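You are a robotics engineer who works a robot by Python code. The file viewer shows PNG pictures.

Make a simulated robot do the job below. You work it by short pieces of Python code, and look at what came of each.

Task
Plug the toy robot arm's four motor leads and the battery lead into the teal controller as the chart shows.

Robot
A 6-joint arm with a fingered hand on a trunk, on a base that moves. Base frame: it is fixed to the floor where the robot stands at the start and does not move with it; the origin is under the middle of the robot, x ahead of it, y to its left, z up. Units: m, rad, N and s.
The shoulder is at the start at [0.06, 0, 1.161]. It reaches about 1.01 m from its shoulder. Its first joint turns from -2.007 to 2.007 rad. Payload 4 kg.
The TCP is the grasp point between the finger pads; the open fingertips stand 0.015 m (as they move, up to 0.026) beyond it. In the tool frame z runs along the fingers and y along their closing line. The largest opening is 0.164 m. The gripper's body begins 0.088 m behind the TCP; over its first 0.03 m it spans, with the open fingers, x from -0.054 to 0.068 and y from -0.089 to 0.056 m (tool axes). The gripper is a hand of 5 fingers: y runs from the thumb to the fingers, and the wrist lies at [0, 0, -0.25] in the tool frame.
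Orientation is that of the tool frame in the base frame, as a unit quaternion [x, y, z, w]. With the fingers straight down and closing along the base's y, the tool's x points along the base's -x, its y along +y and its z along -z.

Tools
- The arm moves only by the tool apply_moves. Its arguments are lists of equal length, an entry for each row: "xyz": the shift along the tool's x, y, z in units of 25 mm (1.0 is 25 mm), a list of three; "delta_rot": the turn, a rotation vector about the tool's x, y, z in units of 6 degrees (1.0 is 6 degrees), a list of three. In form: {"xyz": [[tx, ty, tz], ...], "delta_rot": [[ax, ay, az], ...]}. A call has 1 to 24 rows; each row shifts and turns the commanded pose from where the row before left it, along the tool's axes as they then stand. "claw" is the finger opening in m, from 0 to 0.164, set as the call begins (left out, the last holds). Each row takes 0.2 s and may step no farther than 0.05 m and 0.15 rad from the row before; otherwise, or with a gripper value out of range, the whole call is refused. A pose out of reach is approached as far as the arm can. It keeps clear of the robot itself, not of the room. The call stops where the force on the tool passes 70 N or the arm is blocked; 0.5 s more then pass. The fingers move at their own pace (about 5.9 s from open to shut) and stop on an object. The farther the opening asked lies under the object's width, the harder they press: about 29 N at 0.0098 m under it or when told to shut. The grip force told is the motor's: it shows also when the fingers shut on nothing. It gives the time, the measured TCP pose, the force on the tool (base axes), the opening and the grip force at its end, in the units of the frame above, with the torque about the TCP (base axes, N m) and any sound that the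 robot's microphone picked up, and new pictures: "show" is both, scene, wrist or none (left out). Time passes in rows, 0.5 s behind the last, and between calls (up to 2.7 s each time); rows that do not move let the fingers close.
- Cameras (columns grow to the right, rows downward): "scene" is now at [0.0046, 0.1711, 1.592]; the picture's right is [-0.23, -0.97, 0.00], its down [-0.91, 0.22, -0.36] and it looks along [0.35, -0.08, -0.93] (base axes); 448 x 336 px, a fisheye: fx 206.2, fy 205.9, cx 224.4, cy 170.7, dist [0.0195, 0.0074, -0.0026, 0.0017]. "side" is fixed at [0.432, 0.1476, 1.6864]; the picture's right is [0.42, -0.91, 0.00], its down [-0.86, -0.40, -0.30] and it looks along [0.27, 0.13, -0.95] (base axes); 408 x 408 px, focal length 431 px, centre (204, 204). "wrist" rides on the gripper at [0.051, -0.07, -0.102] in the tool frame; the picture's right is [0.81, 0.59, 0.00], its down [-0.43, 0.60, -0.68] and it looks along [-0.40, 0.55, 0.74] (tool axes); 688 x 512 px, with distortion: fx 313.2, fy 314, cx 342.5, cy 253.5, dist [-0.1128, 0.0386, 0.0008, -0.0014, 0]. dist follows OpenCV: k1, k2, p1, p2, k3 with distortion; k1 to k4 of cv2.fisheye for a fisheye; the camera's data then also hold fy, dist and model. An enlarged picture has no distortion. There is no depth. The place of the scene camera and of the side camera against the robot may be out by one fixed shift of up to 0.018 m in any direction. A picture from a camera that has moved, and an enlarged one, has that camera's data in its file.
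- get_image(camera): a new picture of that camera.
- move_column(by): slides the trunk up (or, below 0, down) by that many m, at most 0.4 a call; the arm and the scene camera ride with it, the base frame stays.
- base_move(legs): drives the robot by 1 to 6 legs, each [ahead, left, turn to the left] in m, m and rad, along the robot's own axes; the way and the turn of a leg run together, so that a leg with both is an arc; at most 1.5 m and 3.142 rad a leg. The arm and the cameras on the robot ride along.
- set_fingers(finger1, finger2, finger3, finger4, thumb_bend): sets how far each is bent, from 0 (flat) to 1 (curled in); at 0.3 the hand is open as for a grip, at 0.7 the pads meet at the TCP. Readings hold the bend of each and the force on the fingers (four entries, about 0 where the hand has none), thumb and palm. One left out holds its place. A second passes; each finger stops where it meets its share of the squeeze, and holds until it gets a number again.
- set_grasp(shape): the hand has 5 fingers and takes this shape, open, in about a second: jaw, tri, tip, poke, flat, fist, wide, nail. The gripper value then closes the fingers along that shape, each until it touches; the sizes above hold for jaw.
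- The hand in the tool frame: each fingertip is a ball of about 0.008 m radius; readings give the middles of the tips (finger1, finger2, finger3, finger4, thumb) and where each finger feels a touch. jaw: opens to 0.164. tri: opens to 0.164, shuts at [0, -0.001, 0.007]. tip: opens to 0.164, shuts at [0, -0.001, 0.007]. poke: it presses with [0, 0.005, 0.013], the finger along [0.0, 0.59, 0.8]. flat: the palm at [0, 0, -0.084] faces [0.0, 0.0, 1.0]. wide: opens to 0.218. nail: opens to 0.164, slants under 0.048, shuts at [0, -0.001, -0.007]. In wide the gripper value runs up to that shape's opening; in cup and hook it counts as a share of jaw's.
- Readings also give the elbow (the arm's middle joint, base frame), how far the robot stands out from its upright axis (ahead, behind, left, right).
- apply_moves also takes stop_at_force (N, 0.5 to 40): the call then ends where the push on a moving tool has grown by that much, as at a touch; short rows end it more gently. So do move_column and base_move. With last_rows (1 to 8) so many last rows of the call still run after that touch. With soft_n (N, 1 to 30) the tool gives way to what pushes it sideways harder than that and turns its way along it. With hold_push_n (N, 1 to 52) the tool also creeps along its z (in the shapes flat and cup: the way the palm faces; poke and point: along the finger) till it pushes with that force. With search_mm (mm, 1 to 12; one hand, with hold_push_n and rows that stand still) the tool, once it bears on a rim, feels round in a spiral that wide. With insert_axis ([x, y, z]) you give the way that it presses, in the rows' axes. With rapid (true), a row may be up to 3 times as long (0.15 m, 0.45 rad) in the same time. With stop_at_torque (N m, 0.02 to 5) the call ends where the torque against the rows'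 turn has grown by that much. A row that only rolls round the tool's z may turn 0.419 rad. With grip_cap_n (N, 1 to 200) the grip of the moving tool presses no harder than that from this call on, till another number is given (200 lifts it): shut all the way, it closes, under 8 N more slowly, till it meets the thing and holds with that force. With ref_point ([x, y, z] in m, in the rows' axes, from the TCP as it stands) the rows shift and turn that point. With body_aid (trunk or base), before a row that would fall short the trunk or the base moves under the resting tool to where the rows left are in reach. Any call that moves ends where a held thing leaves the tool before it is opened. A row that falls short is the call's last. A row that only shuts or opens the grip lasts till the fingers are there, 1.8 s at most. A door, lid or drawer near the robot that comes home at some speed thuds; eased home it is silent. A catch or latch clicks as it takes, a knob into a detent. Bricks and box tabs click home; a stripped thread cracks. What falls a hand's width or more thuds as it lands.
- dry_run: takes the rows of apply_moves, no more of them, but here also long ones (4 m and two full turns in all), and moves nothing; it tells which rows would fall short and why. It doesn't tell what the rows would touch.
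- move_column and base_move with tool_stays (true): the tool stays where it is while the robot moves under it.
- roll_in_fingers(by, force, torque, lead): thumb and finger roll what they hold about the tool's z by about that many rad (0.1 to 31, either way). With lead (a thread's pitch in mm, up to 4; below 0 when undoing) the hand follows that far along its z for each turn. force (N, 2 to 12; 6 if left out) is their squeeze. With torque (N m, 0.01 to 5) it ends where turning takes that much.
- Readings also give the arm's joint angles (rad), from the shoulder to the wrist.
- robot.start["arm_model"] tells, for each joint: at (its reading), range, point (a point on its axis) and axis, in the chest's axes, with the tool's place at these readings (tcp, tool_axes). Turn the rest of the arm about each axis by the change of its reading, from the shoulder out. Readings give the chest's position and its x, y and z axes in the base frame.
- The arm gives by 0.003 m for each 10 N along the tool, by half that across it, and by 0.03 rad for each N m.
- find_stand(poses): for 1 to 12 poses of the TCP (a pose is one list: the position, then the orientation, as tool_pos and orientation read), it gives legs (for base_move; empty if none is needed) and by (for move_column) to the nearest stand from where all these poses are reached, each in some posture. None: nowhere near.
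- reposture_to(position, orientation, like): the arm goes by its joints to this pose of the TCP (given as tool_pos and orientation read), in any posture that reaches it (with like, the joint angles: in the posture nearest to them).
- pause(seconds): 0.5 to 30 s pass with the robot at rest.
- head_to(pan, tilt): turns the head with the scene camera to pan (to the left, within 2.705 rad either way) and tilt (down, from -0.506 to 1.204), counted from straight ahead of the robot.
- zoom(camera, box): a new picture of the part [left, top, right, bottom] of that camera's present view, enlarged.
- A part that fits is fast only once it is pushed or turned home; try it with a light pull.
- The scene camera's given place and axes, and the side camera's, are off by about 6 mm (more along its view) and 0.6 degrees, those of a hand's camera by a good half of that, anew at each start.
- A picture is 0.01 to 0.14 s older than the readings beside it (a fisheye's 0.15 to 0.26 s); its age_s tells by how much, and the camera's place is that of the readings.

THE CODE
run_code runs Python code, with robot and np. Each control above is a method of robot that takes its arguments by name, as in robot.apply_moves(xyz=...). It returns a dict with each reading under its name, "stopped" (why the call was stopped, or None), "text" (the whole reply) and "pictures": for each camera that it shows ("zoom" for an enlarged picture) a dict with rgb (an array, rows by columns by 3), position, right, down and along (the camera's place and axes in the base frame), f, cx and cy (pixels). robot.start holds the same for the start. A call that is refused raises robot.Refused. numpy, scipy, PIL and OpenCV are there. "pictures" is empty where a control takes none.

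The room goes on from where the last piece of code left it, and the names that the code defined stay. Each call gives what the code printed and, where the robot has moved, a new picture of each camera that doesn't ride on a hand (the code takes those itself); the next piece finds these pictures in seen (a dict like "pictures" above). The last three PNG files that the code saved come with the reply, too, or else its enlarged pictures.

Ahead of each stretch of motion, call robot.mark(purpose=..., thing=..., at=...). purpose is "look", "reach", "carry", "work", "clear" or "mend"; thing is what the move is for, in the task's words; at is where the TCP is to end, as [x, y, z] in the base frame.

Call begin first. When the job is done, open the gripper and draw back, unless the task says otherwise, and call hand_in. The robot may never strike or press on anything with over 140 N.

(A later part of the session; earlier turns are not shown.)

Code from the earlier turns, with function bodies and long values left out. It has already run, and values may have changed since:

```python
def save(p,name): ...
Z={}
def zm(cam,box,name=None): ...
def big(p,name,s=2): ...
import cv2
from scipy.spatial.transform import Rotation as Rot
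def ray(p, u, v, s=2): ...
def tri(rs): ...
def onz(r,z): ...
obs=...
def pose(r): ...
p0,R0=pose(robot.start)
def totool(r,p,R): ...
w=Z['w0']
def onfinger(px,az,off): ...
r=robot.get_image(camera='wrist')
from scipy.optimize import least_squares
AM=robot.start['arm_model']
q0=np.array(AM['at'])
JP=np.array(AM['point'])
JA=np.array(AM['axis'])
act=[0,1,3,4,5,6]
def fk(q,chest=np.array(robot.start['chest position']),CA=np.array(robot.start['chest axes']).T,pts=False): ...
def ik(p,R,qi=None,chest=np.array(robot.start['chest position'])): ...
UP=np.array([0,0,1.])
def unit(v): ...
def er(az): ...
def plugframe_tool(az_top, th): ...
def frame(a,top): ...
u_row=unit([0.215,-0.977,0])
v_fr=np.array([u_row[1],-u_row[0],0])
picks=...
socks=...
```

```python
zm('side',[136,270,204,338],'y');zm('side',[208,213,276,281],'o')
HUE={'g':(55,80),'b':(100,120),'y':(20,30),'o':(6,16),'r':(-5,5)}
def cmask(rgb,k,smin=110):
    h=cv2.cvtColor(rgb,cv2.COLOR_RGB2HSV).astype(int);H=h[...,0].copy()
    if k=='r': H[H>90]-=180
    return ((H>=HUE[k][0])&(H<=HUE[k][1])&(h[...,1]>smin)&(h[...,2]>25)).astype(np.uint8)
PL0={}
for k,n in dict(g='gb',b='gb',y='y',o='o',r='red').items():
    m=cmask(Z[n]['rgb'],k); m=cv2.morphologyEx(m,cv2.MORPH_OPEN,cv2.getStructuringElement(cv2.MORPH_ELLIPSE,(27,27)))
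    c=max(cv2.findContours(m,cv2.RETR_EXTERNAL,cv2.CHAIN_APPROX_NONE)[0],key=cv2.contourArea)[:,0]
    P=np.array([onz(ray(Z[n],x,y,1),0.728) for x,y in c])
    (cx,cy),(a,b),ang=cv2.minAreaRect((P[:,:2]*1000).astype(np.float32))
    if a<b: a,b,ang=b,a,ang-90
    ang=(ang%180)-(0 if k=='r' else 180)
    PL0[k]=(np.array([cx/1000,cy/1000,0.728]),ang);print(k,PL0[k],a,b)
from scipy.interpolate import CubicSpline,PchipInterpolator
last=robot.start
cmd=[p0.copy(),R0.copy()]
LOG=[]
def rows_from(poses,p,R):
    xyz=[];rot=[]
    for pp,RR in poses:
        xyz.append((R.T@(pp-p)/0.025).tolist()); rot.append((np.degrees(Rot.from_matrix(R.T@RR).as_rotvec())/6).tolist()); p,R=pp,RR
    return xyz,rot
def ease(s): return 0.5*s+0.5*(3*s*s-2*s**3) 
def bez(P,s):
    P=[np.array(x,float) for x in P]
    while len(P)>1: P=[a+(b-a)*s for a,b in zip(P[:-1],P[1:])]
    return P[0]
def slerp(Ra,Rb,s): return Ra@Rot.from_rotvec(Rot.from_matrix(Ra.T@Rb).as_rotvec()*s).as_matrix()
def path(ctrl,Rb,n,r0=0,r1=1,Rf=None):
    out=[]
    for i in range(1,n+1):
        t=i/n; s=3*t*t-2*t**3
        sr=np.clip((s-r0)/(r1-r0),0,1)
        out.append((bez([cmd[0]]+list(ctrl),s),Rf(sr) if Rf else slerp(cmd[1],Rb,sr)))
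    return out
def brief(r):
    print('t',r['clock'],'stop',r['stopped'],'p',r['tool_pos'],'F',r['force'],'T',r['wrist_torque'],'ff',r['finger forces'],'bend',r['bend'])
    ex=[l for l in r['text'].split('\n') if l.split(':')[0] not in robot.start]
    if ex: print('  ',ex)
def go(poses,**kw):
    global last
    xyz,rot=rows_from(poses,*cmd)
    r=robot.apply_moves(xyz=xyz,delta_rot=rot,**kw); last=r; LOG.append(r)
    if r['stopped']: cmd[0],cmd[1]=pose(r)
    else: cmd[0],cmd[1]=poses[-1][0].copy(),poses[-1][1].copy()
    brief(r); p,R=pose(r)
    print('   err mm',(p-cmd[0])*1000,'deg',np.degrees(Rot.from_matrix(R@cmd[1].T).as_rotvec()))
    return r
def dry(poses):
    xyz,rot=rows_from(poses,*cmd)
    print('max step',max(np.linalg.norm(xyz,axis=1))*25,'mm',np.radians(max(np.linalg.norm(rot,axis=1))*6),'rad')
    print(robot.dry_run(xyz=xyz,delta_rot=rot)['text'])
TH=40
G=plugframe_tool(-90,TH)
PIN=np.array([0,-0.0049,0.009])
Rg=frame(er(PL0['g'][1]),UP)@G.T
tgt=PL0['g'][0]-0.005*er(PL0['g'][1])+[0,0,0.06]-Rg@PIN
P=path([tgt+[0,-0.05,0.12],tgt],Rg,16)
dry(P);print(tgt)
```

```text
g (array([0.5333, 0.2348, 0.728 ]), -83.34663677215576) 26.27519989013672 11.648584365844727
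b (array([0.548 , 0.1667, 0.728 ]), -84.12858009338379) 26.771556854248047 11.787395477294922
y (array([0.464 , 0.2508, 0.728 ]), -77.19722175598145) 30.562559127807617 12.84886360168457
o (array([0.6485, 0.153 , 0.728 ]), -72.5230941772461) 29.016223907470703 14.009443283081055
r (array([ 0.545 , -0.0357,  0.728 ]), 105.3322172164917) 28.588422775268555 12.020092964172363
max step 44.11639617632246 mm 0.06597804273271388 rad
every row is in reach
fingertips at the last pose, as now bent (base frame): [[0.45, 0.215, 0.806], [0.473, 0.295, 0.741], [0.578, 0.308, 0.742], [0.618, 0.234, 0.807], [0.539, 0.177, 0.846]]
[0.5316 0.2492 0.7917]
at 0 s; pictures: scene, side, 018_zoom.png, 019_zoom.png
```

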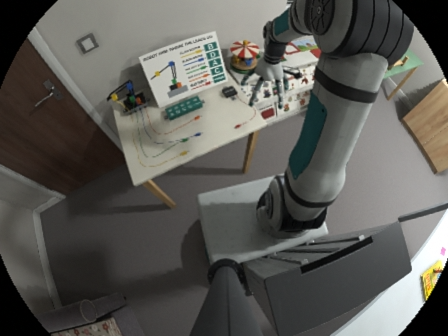

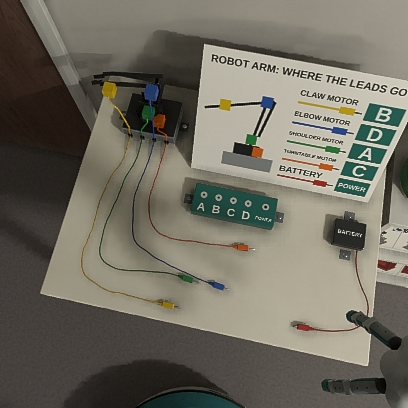

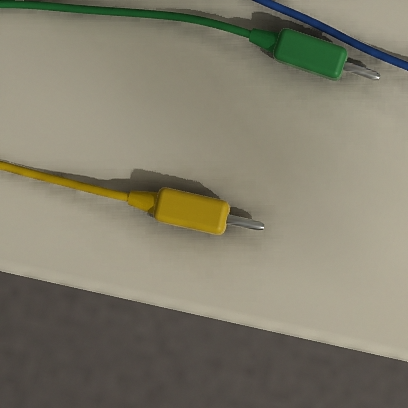

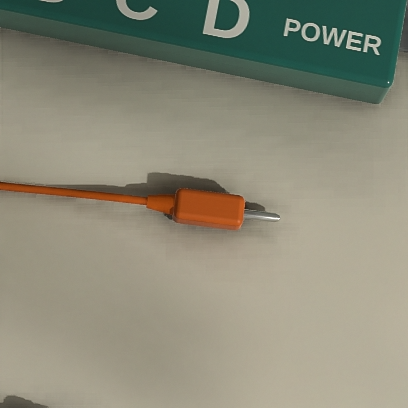

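```python
tgt=PL0['g'][0]-0.005*er(PL0['g'][1])+[0.003,0.002,0.07]-Rg@PIN
robot.mark(purpose='reach',thing='green shoulder motor lead plug',at=(tgt-[0,0,0.07]).tolist())
r=go(path([tgt+[0,-0.05,0.12],tgt],Rg,18),claw=0.04,show='wrist')
print(r['text'])
def snap(name):
    w=robot.get_image(camera='wrist')['pictures']['wrist'];Z[name]=w
    return w
w=snap('w1');big(w,'a.png')
p,R=pose(r)
for ww in (r['pictures']['wrist'],w): print('cam in tool',R.T@(ww['position']-p),R.T@ww['right'],R.T@ww['down'],R.T@ww['along'])
print(fk(np.array(r['joint angles']),np.array(r['chest position']),np.array(r['chest axes']).T)[0],cmd[0])
big(zm('scene',[140,85,230,175]),'b.png')
```

```text
t 4.8 stop None p [0.5344, 0.2526, 0.8036] F [0.6, -0.3, 0.6] T [-0.01, -0.01, 0.01] ff [0.0, 0.0, 0.0, 0.0, 0.1, 0.1] bend [0.6, 0.6, 0.6, 0.6, 0.6]
   ["joints allow a turn about the tool's z of: [3.491, -2.443]"]
   err mm [-0.2163  1.3808  1.8553] deg [ 0.0564 -0.2205 -0.2252]
clock: 4.8
tool_pos: [0.5344, 0.2526, 0.8036]
orientation: [-0.052, 0.938, -0.341, 0.021]
force: [0.6, -0.3, 0.6]
wrist_torque: [-0.01, -0.01, 0.01]
gripper_width: 0.0395
gripper_force: 0.0
shape: jaw
bend: [0.6, 0.6, 0.6, 0.6, 0.6]
finger forces: [0.0, 0.0, 0.0, 0.0, 0.1, 0.1]
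fingertips: [[0.0264, -0.0094, 0.007], [0.0164, 0.0227, 0.0073], [-0.0162, 0.0228, 0.0069], [-0.0264, -0.0093, 0.007], [0.0003, -0.0286, 0.0075]]
joint angles: [-0.735, 1.087, 0.0, 1.386, -0.6, 1.189, -0.569]
elbow: [0.3072, 0.2244, 1.2885]
joints allow a turn about the tool's z of: [3.491, -2.443]
trunk travel left (down, up): [-0.689, 0.301]
robot x, y, heading: [-0.0044, -0.0037, -0.001]
stands out: [0.601, 0.308, 0.477, 0.308]
chest position: [0.0024, 0.0035, 1.1603]
chest axes: [[1.0, 0.0, -0.0016], [0.0, 1.0, -0.0025], [0.0016, 0.0025, 1.0]]
head pan, tilt: [-0.236, 1.201]
cam in tool [ 0.0506 -0.0694 -0.1018] [0.8089 0.5878 0.0001] [-0.4319  0.5946 -0.6782] [-0.3987  0.5485  0.7349]
cam in tool [ 0.0506 -0.0694 -0.1018] [0.8089 0.5878 0.0001] [-0.4319  0.5946 -0.6782] [-0.3987  0.5485  0.7349]
[0.5339 0.2531 0.8046] [0.5346 0.2512 0.8017]
at 5 s; pictures: scene, side, a.png, b.png
```

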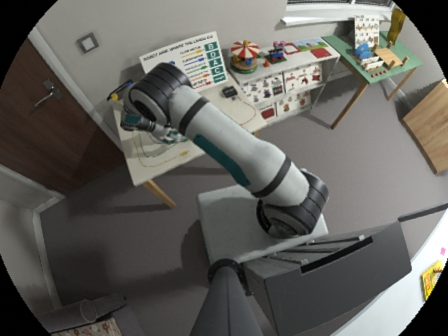

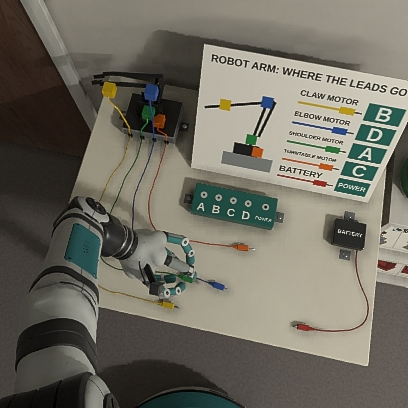

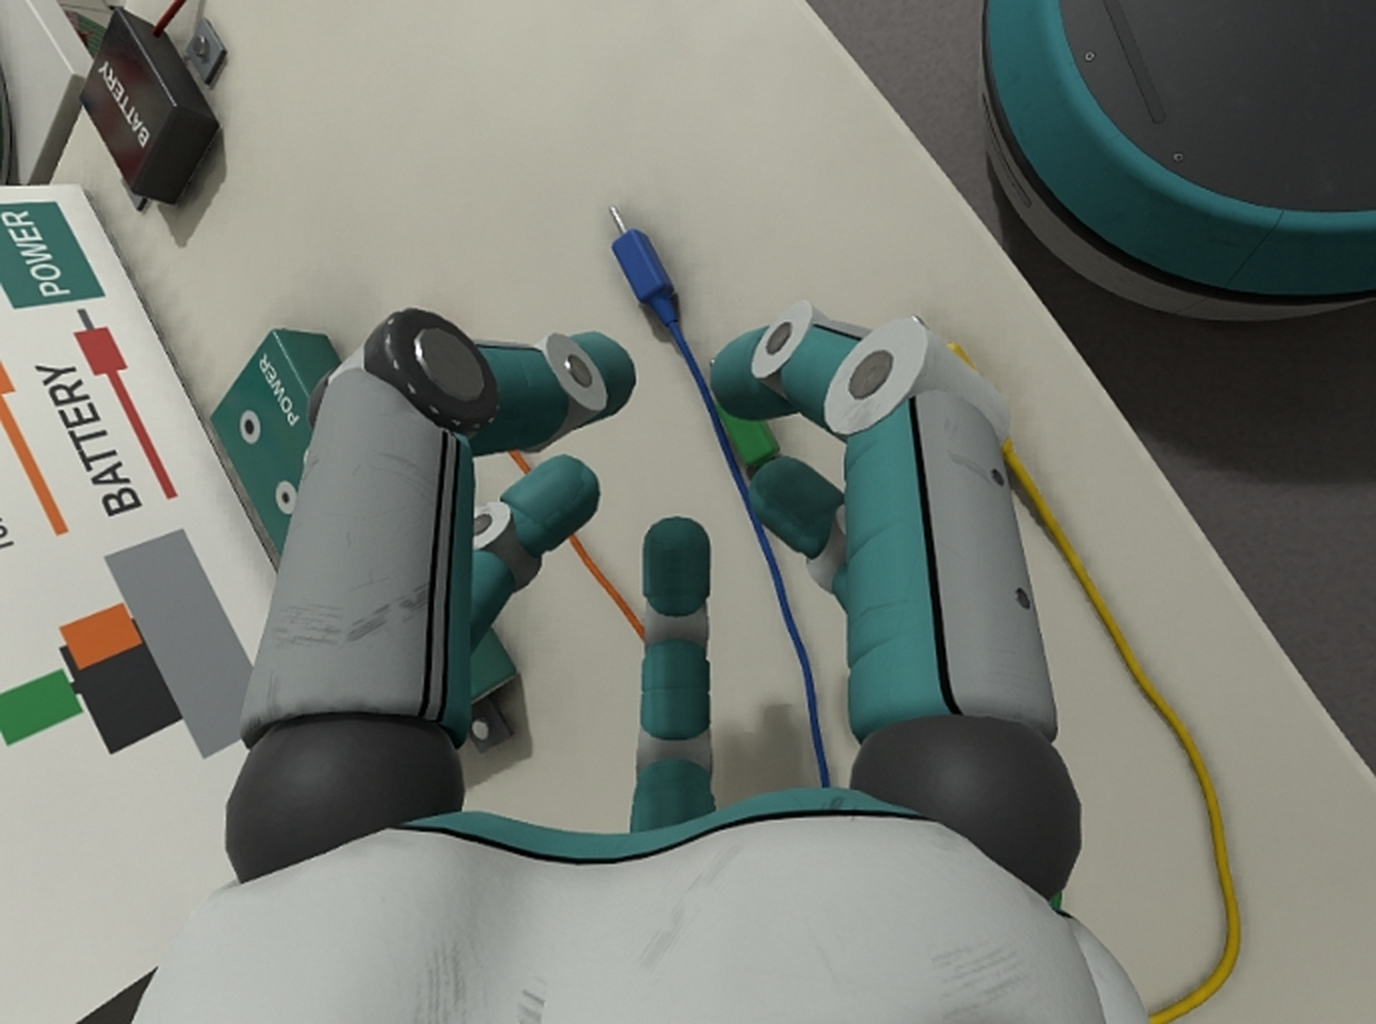

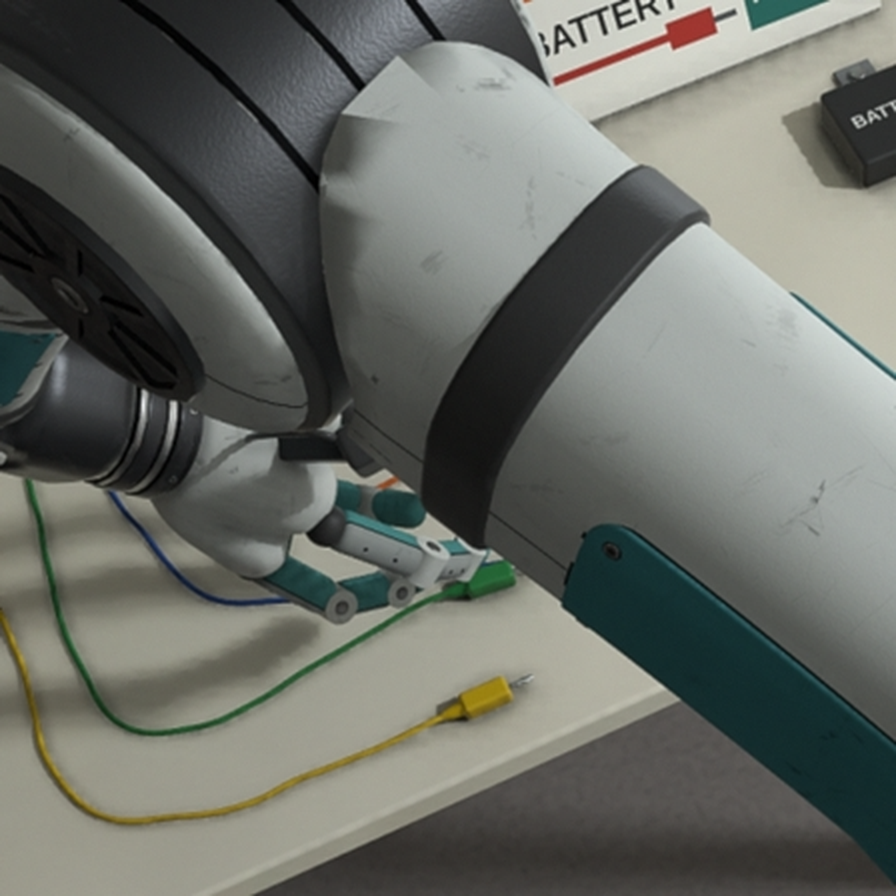

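```python
RD={'w0':robot.start,'w1':last}
big(zm('wrist',[230,130,450,320],'w1_tips'),'c.png')
zm('wrist',[270,85,385,170],'w1_blue');zm('wrist',[60,140,220,280],'w1_ctl');zm('wrist',[190,320,305,405],'w1_scr');zm('wrist',[30,0,190,120],'w1_bat')
zm('side',[140,225,220,305],'s1_hand')
robot.mark(purpose='reach',thing='green shoulder motor lead plug',at=(tgt-[0,0,0.07]).tolist())
def fing(**kw):
    global last
    r=robot.set_fingers(**kw); last=r;LOG.append(r); brief(r); print('   tips',(np.array(r['fingertips'])*1000).round(1).tolist(),'gf',r['gripper_force'],'w',r['gripper_width']); return r
r=fing(finger2=0.85,finger3=0.85,thumb_bend=1.0)
big(snap('w1b'),'a.png');big(zm('side',[120,215,220,315]),'b.png')
```

```text
t 6.1 stop None p [0.5343, 0.2524, 0.8034] F [-0.2, 0.3, 0.3] T [0.02, -0.01, -0.03] ff [0.0, 0.0, 0.0, 0.0, 0.0, 0.1] bend [0.6, 0.7, 0.7, 0.6, 0.81]
   ['mean force: [0.18, 0.16, 0.06]']
   tips [[26.4, -9.4, 7.0], [6.6, 11.8, 1.7], [-6.9, 11.5, 0.8], [-26.4, -9.3, 7.0], [-0.7, 4.0, -4.9]] gf 0.1 w 0.0168
at 6 s; pictures: scene, side, c.png, a.png, b.png
```

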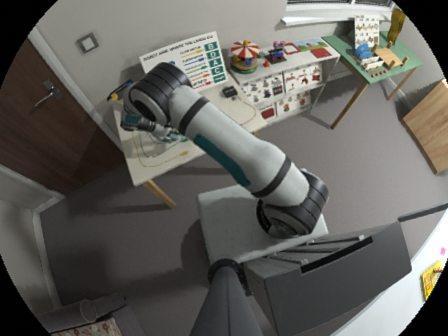

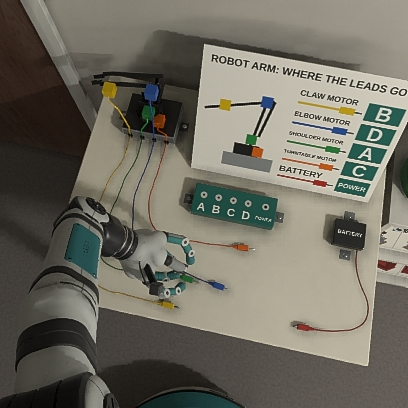

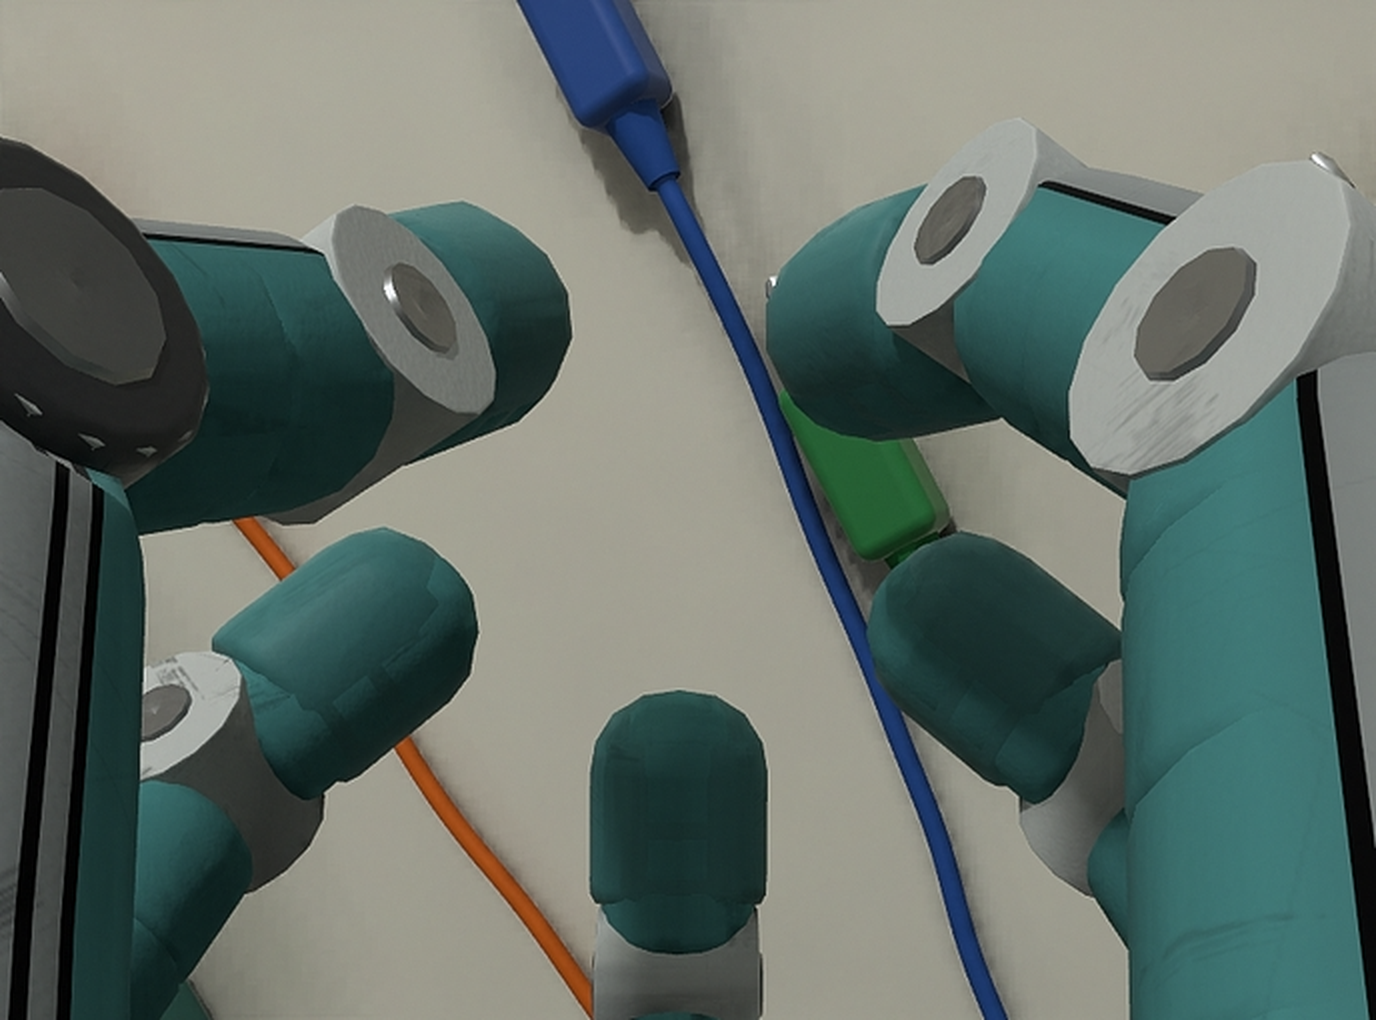

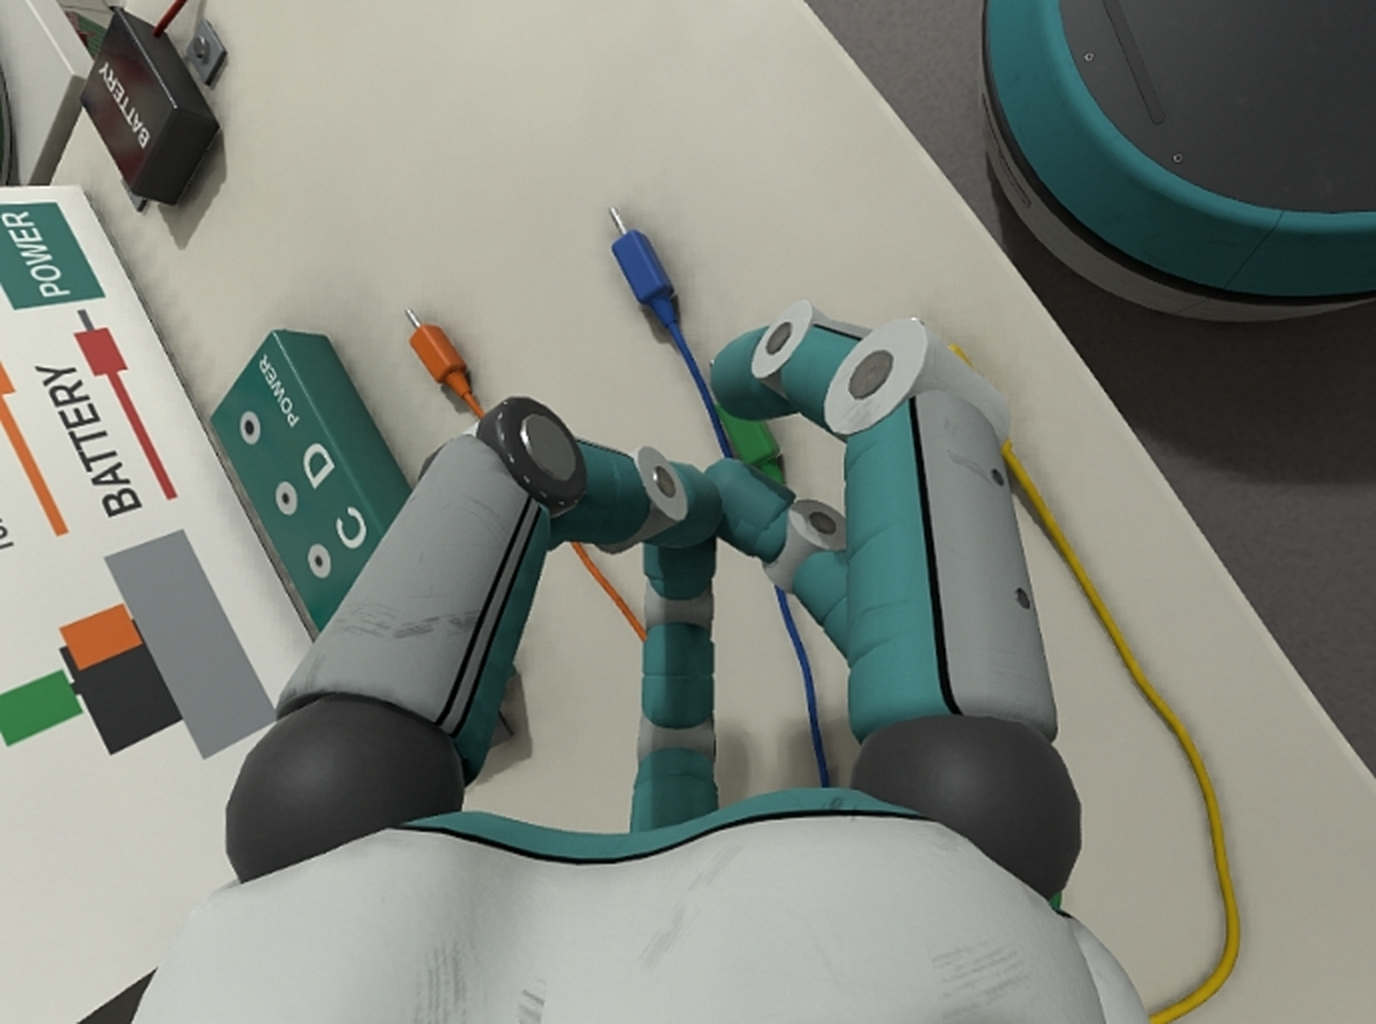

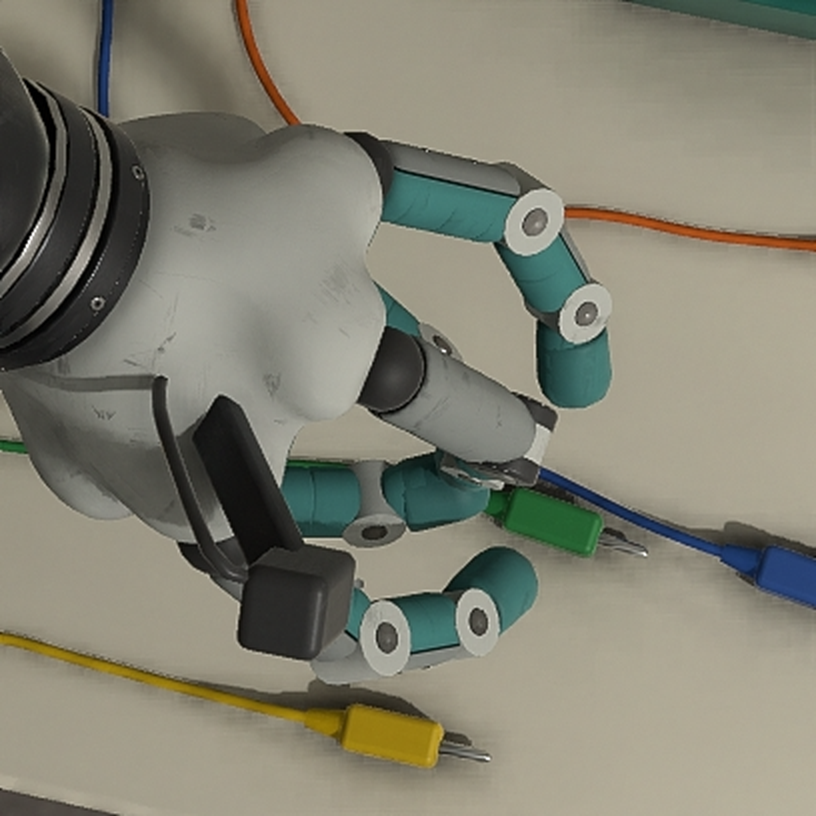

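```python
CT_p=np.array([0.051,-0.070,-0.102]); CT_R=np.c_[[0.809,0.5878,0],[-0.4319,0.5946,-0.6782],[-0.3987,0.5485,0.7349]]
def toolray(pic,u,v,s=2):
    q=dict(pic);q['position']=CT_p;q['right'],q['down'],q['along']=CT_R.T
    return ray(q,u,v,s)
def onf(pic,px,az,off):
    o,d=toolray(pic,*px)
    e=er(az);et=er(az+90);t=(off-o@et)/(d@et); X=o+t*d
    return (np.array([X@e,X[2]])*1000).round(1)
for o1,o2,o3 in ((0.009,0.008,0.0125),(0.0105,0.009,0.014)):
    print('open f1',onf(Z['w0'],(1003,298),-18,-o1),onf(Z['w0'],(983,143),-18,-o2),'T',onf(Z['w0'],(322,285),-90,o3),onf(Z['w0'],(345,141),-90,o2))
    print('0.6 f1',onf(Z['w1'],(870,374),-18,-o1),onf(Z['w1'],(779,338),-18,-o2),'T',onf(Z['w1'],(447,362),-90,o3),onf(Z['w1'],(579,371),-90,o2))
    print('jam T',onf(Z['w1b'],(546,445),-90,o3),onf(Z['w1b'],(663,479),-90,o2),'f2 dip',onf(Z['w1b'],(822,520),54,-o2+0.001))
t=Z['w1_tips']
print('tips',onf(t,(447,325),-90,0),onf(t,(886,322),-18,0),onf(t,(966,630),54,0),onf(t,(380,628),198,0))
big(zm('wrist',[230,130,450,320]),'a.png');big(zm('scene',[155,115,215,165]),'b.png')
```

```text
open f1 [ 68.2 -41.9] [ 79.3 -10.7] T [ 71.6 -49.9] [ 81.6 -18.7]
0.6 f1 [ 51.5 -34.7] [38.5 -4.2] T [ 58.7 -45.6] [ 39.2 -16.2]
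jam T [ 44.4 -44.4] [ 17.3 -21.3] f2 dip [ 27.2 -10. ]
open f1 [ 68.3 -44.1] [ 79.  -12.8] T [ 71.5 -51.9] [ 81.3 -20.7]
0.6 f1 [ 52.2 -37.1] [39.2 -6.5] T [ 59.1 -47.8] [ 39.9 -18.2]
jam T [ 45.4 -46.6] [ 18.5 -23.2] f2 dip [ 26.5 -11.2]
tips [30.7  0.9] [24.7  9.4] [24.4  4.5] [29.6  6.6]
at 6 s; pictures: a.png, b.png
```

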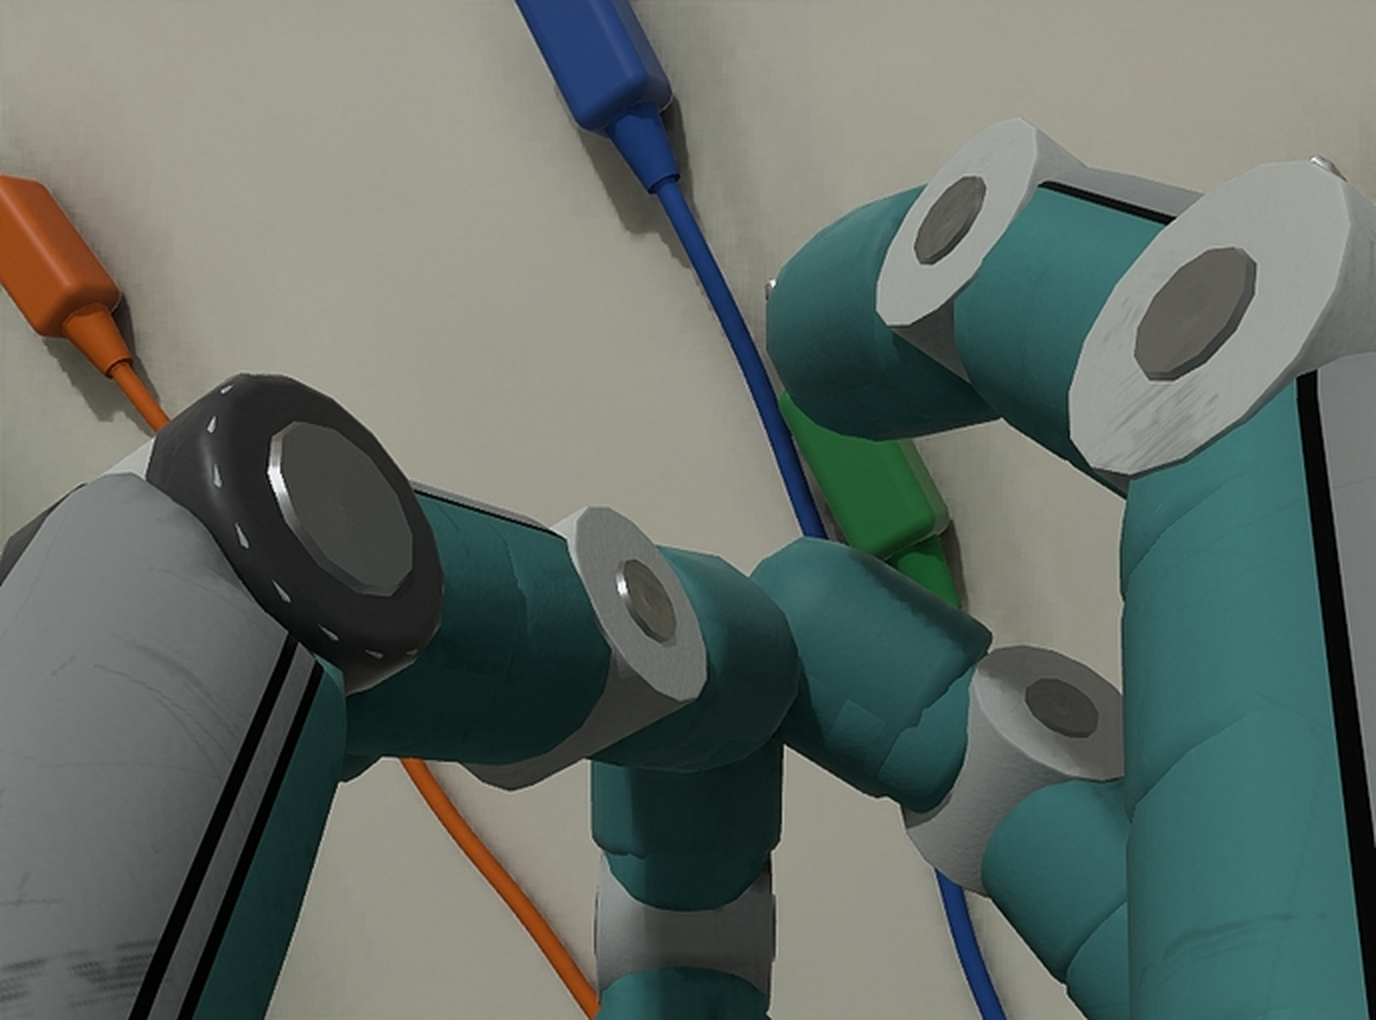

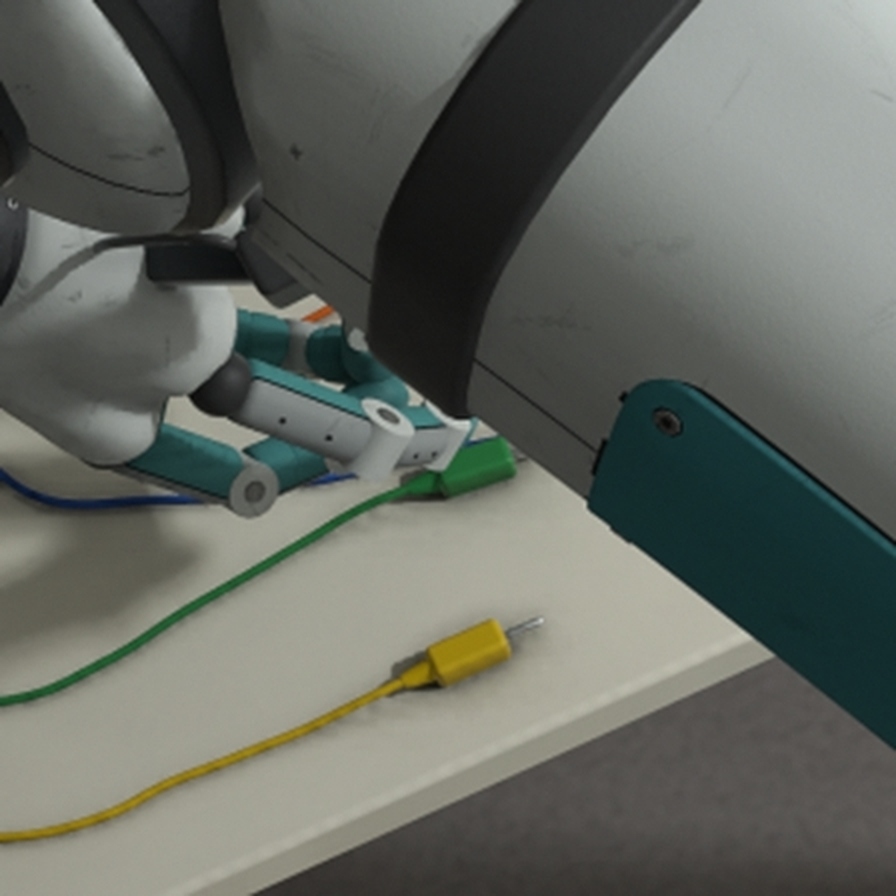

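```python
RD['w1b']=last
zm('wrist',[90,140,250,300],'w1b_ctl')
r=fing(finger1=0.68,thumb_bend=0.68,finger2=0.62,finger4=0.62,finger3=1.0)
big(snap('w1c'),'a.png');big(zm('side',[120,215,220,315]),'b.png');big(zm('wrist',[230,130,450,320],'w1c_tips'),'c.png')
```

```text
t 7.4 stop None p [0.5343, 0.2524, 0.8034] F [-0.1, -0.1, 0.5] T [0.01, 0.02, -0.02] ff [0.0, 0.0, 0.0, 0.1, 0.0, 0.0] bend [0.67, 0.62, 0.89, 0.62, 0.68]
   ['mean force: [0.28, 0.08, 0.01]']
   tips [[13.0, -4.5, 6.4], [13.9, 18.3, 6.9], [9.7, -13.2, -26.9], [-22.6, -7.6, 7.3], [0.8, -12.1, 7.3]] gf 0.1 w 0.0001
at 7 s; pictures: scene, side, a.png, b.png, c.png
```

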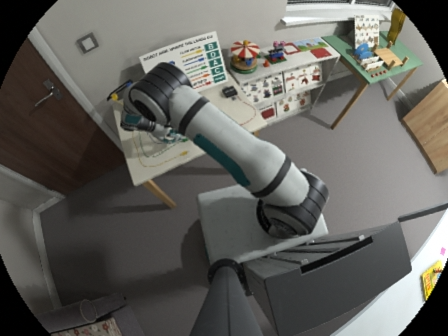

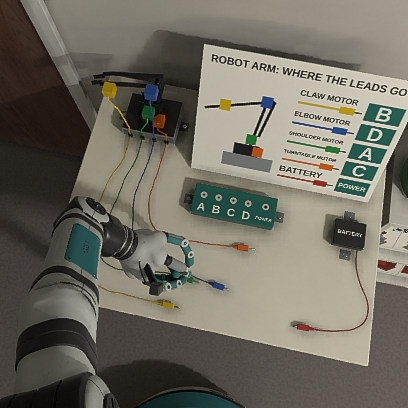

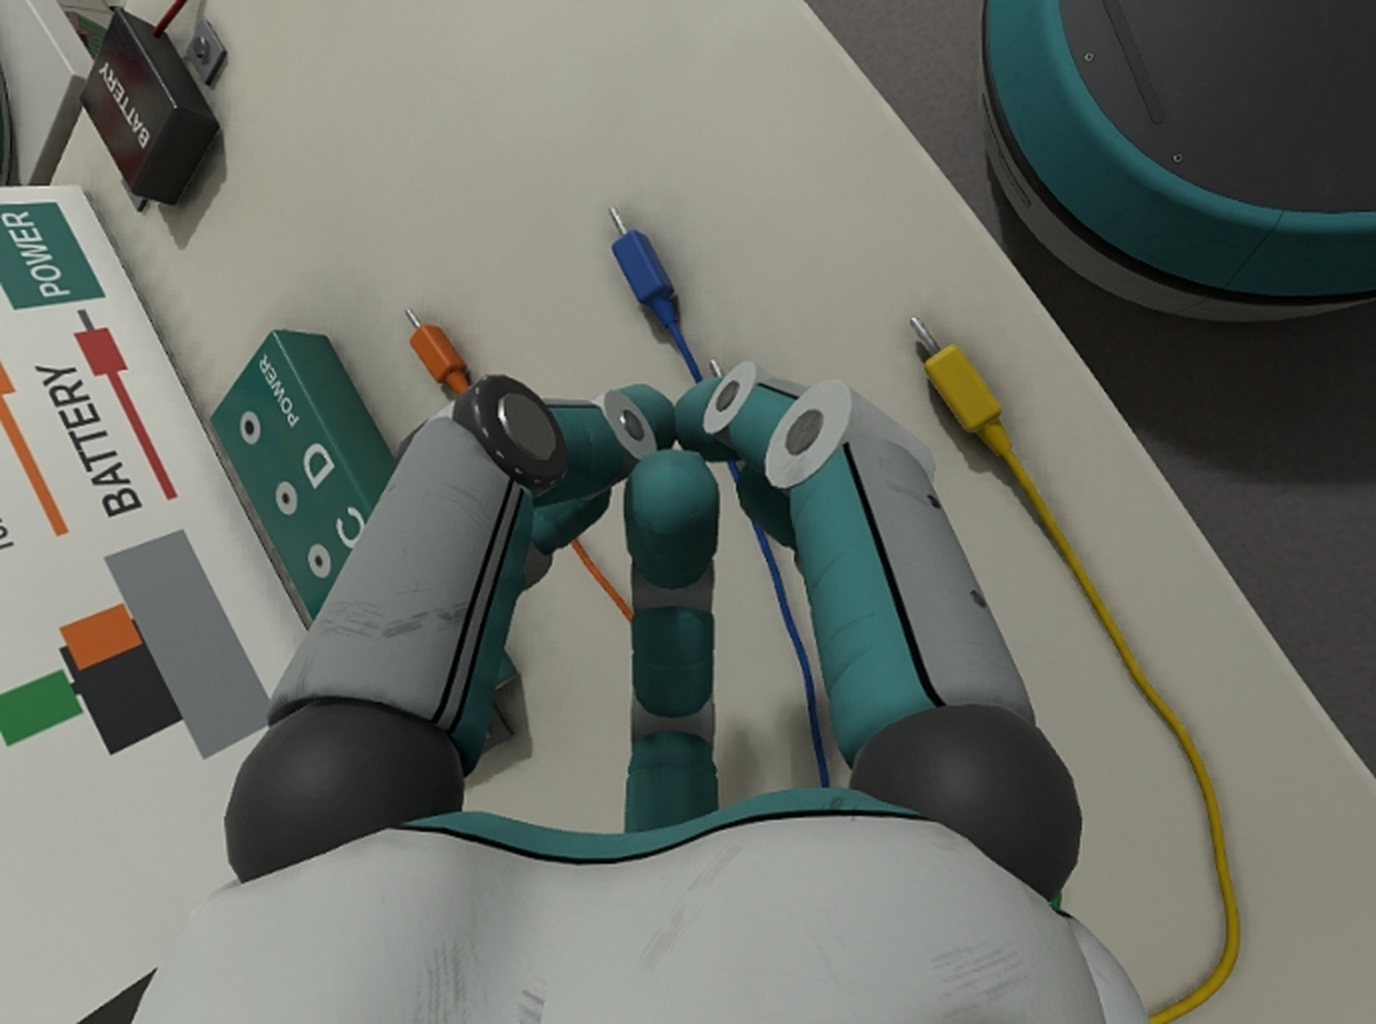

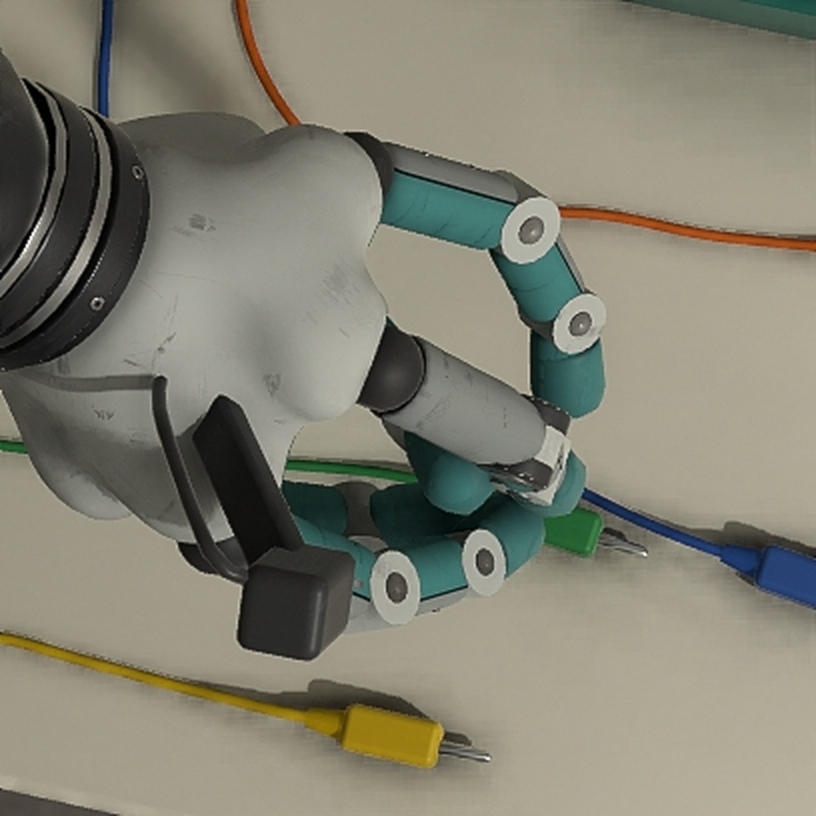

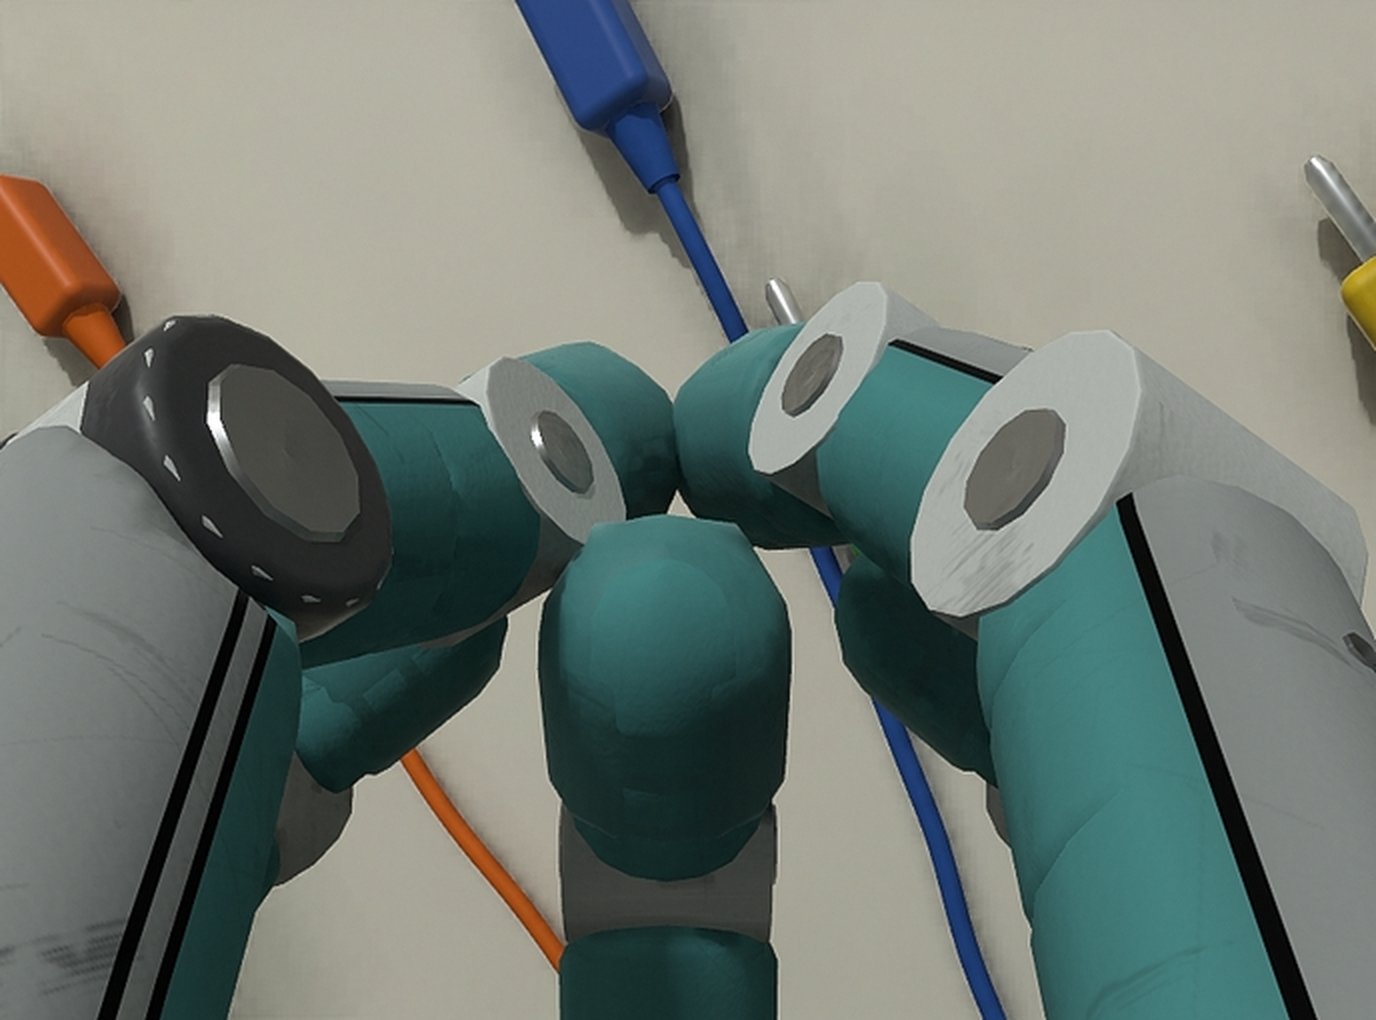

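```python
RD['w1c']=last
zm('wrist',[420,140,535,240],'w1c_y');zm('wrist',[160,135,275,220],'w1c_o')
big(Z['s1_hand'],'a.png');big(Z['w1_blue'],'b.png');big(Z['w1b_ctl'],'c.png')
for n in ('w1','w1_tips','w1b','w1b_ctl','w1c','w1c_y'): print(n,Z[n]['position'],Z[n]['along'],Z[n]['right'],Z[n]['f'],Z[n]['cx'],Z[n]['cy'],Z[n]['rgb'].shape)
```

```text
w1 [0.4823 0.259  0.926 ] [ 0.4056 -0.0063 -0.914 ] [-0.8528  0.3572 -0.3809] 313.2 342.5 253.5 (512, 688, 3)
w1_tips [0.4823 0.259  0.926 ] [ 0.4056 -0.0063 -0.914 ] [-0.8528  0.3572 -0.3809] 819.4 350.1 332.8 (510, 688, 3)
w1b [0.4822 0.2589 0.9258] [ 0.4051 -0.0068 -0.9142] [-0.853   0.357  -0.3806] 313.2 342.5 253.5 (512, 688, 3)
w1b_ctl [0.4822 0.2589 0.9258] [ 0.4051 -0.0068 -0.9142] [-0.853   0.357  -0.3806] 933.8 886.7 362.9 (510, 688, 3)
w1c [0.4822 0.2589 0.9259] [ 0.4051 -0.0068 -0.9142] [-0.853   0.357  -0.3806] 313.2 342.5 253.5 (512, 688, 3)
w1c_y [0.4822 0.2589 0.9259] [ 0.4051 -0.0068 -0.9142] [-0.853   0.357  -0.3806] 1502.2 -332.2 574.6 (510, 688, 3)
at 7 s; pictures: a.png, b.png, c.png
```

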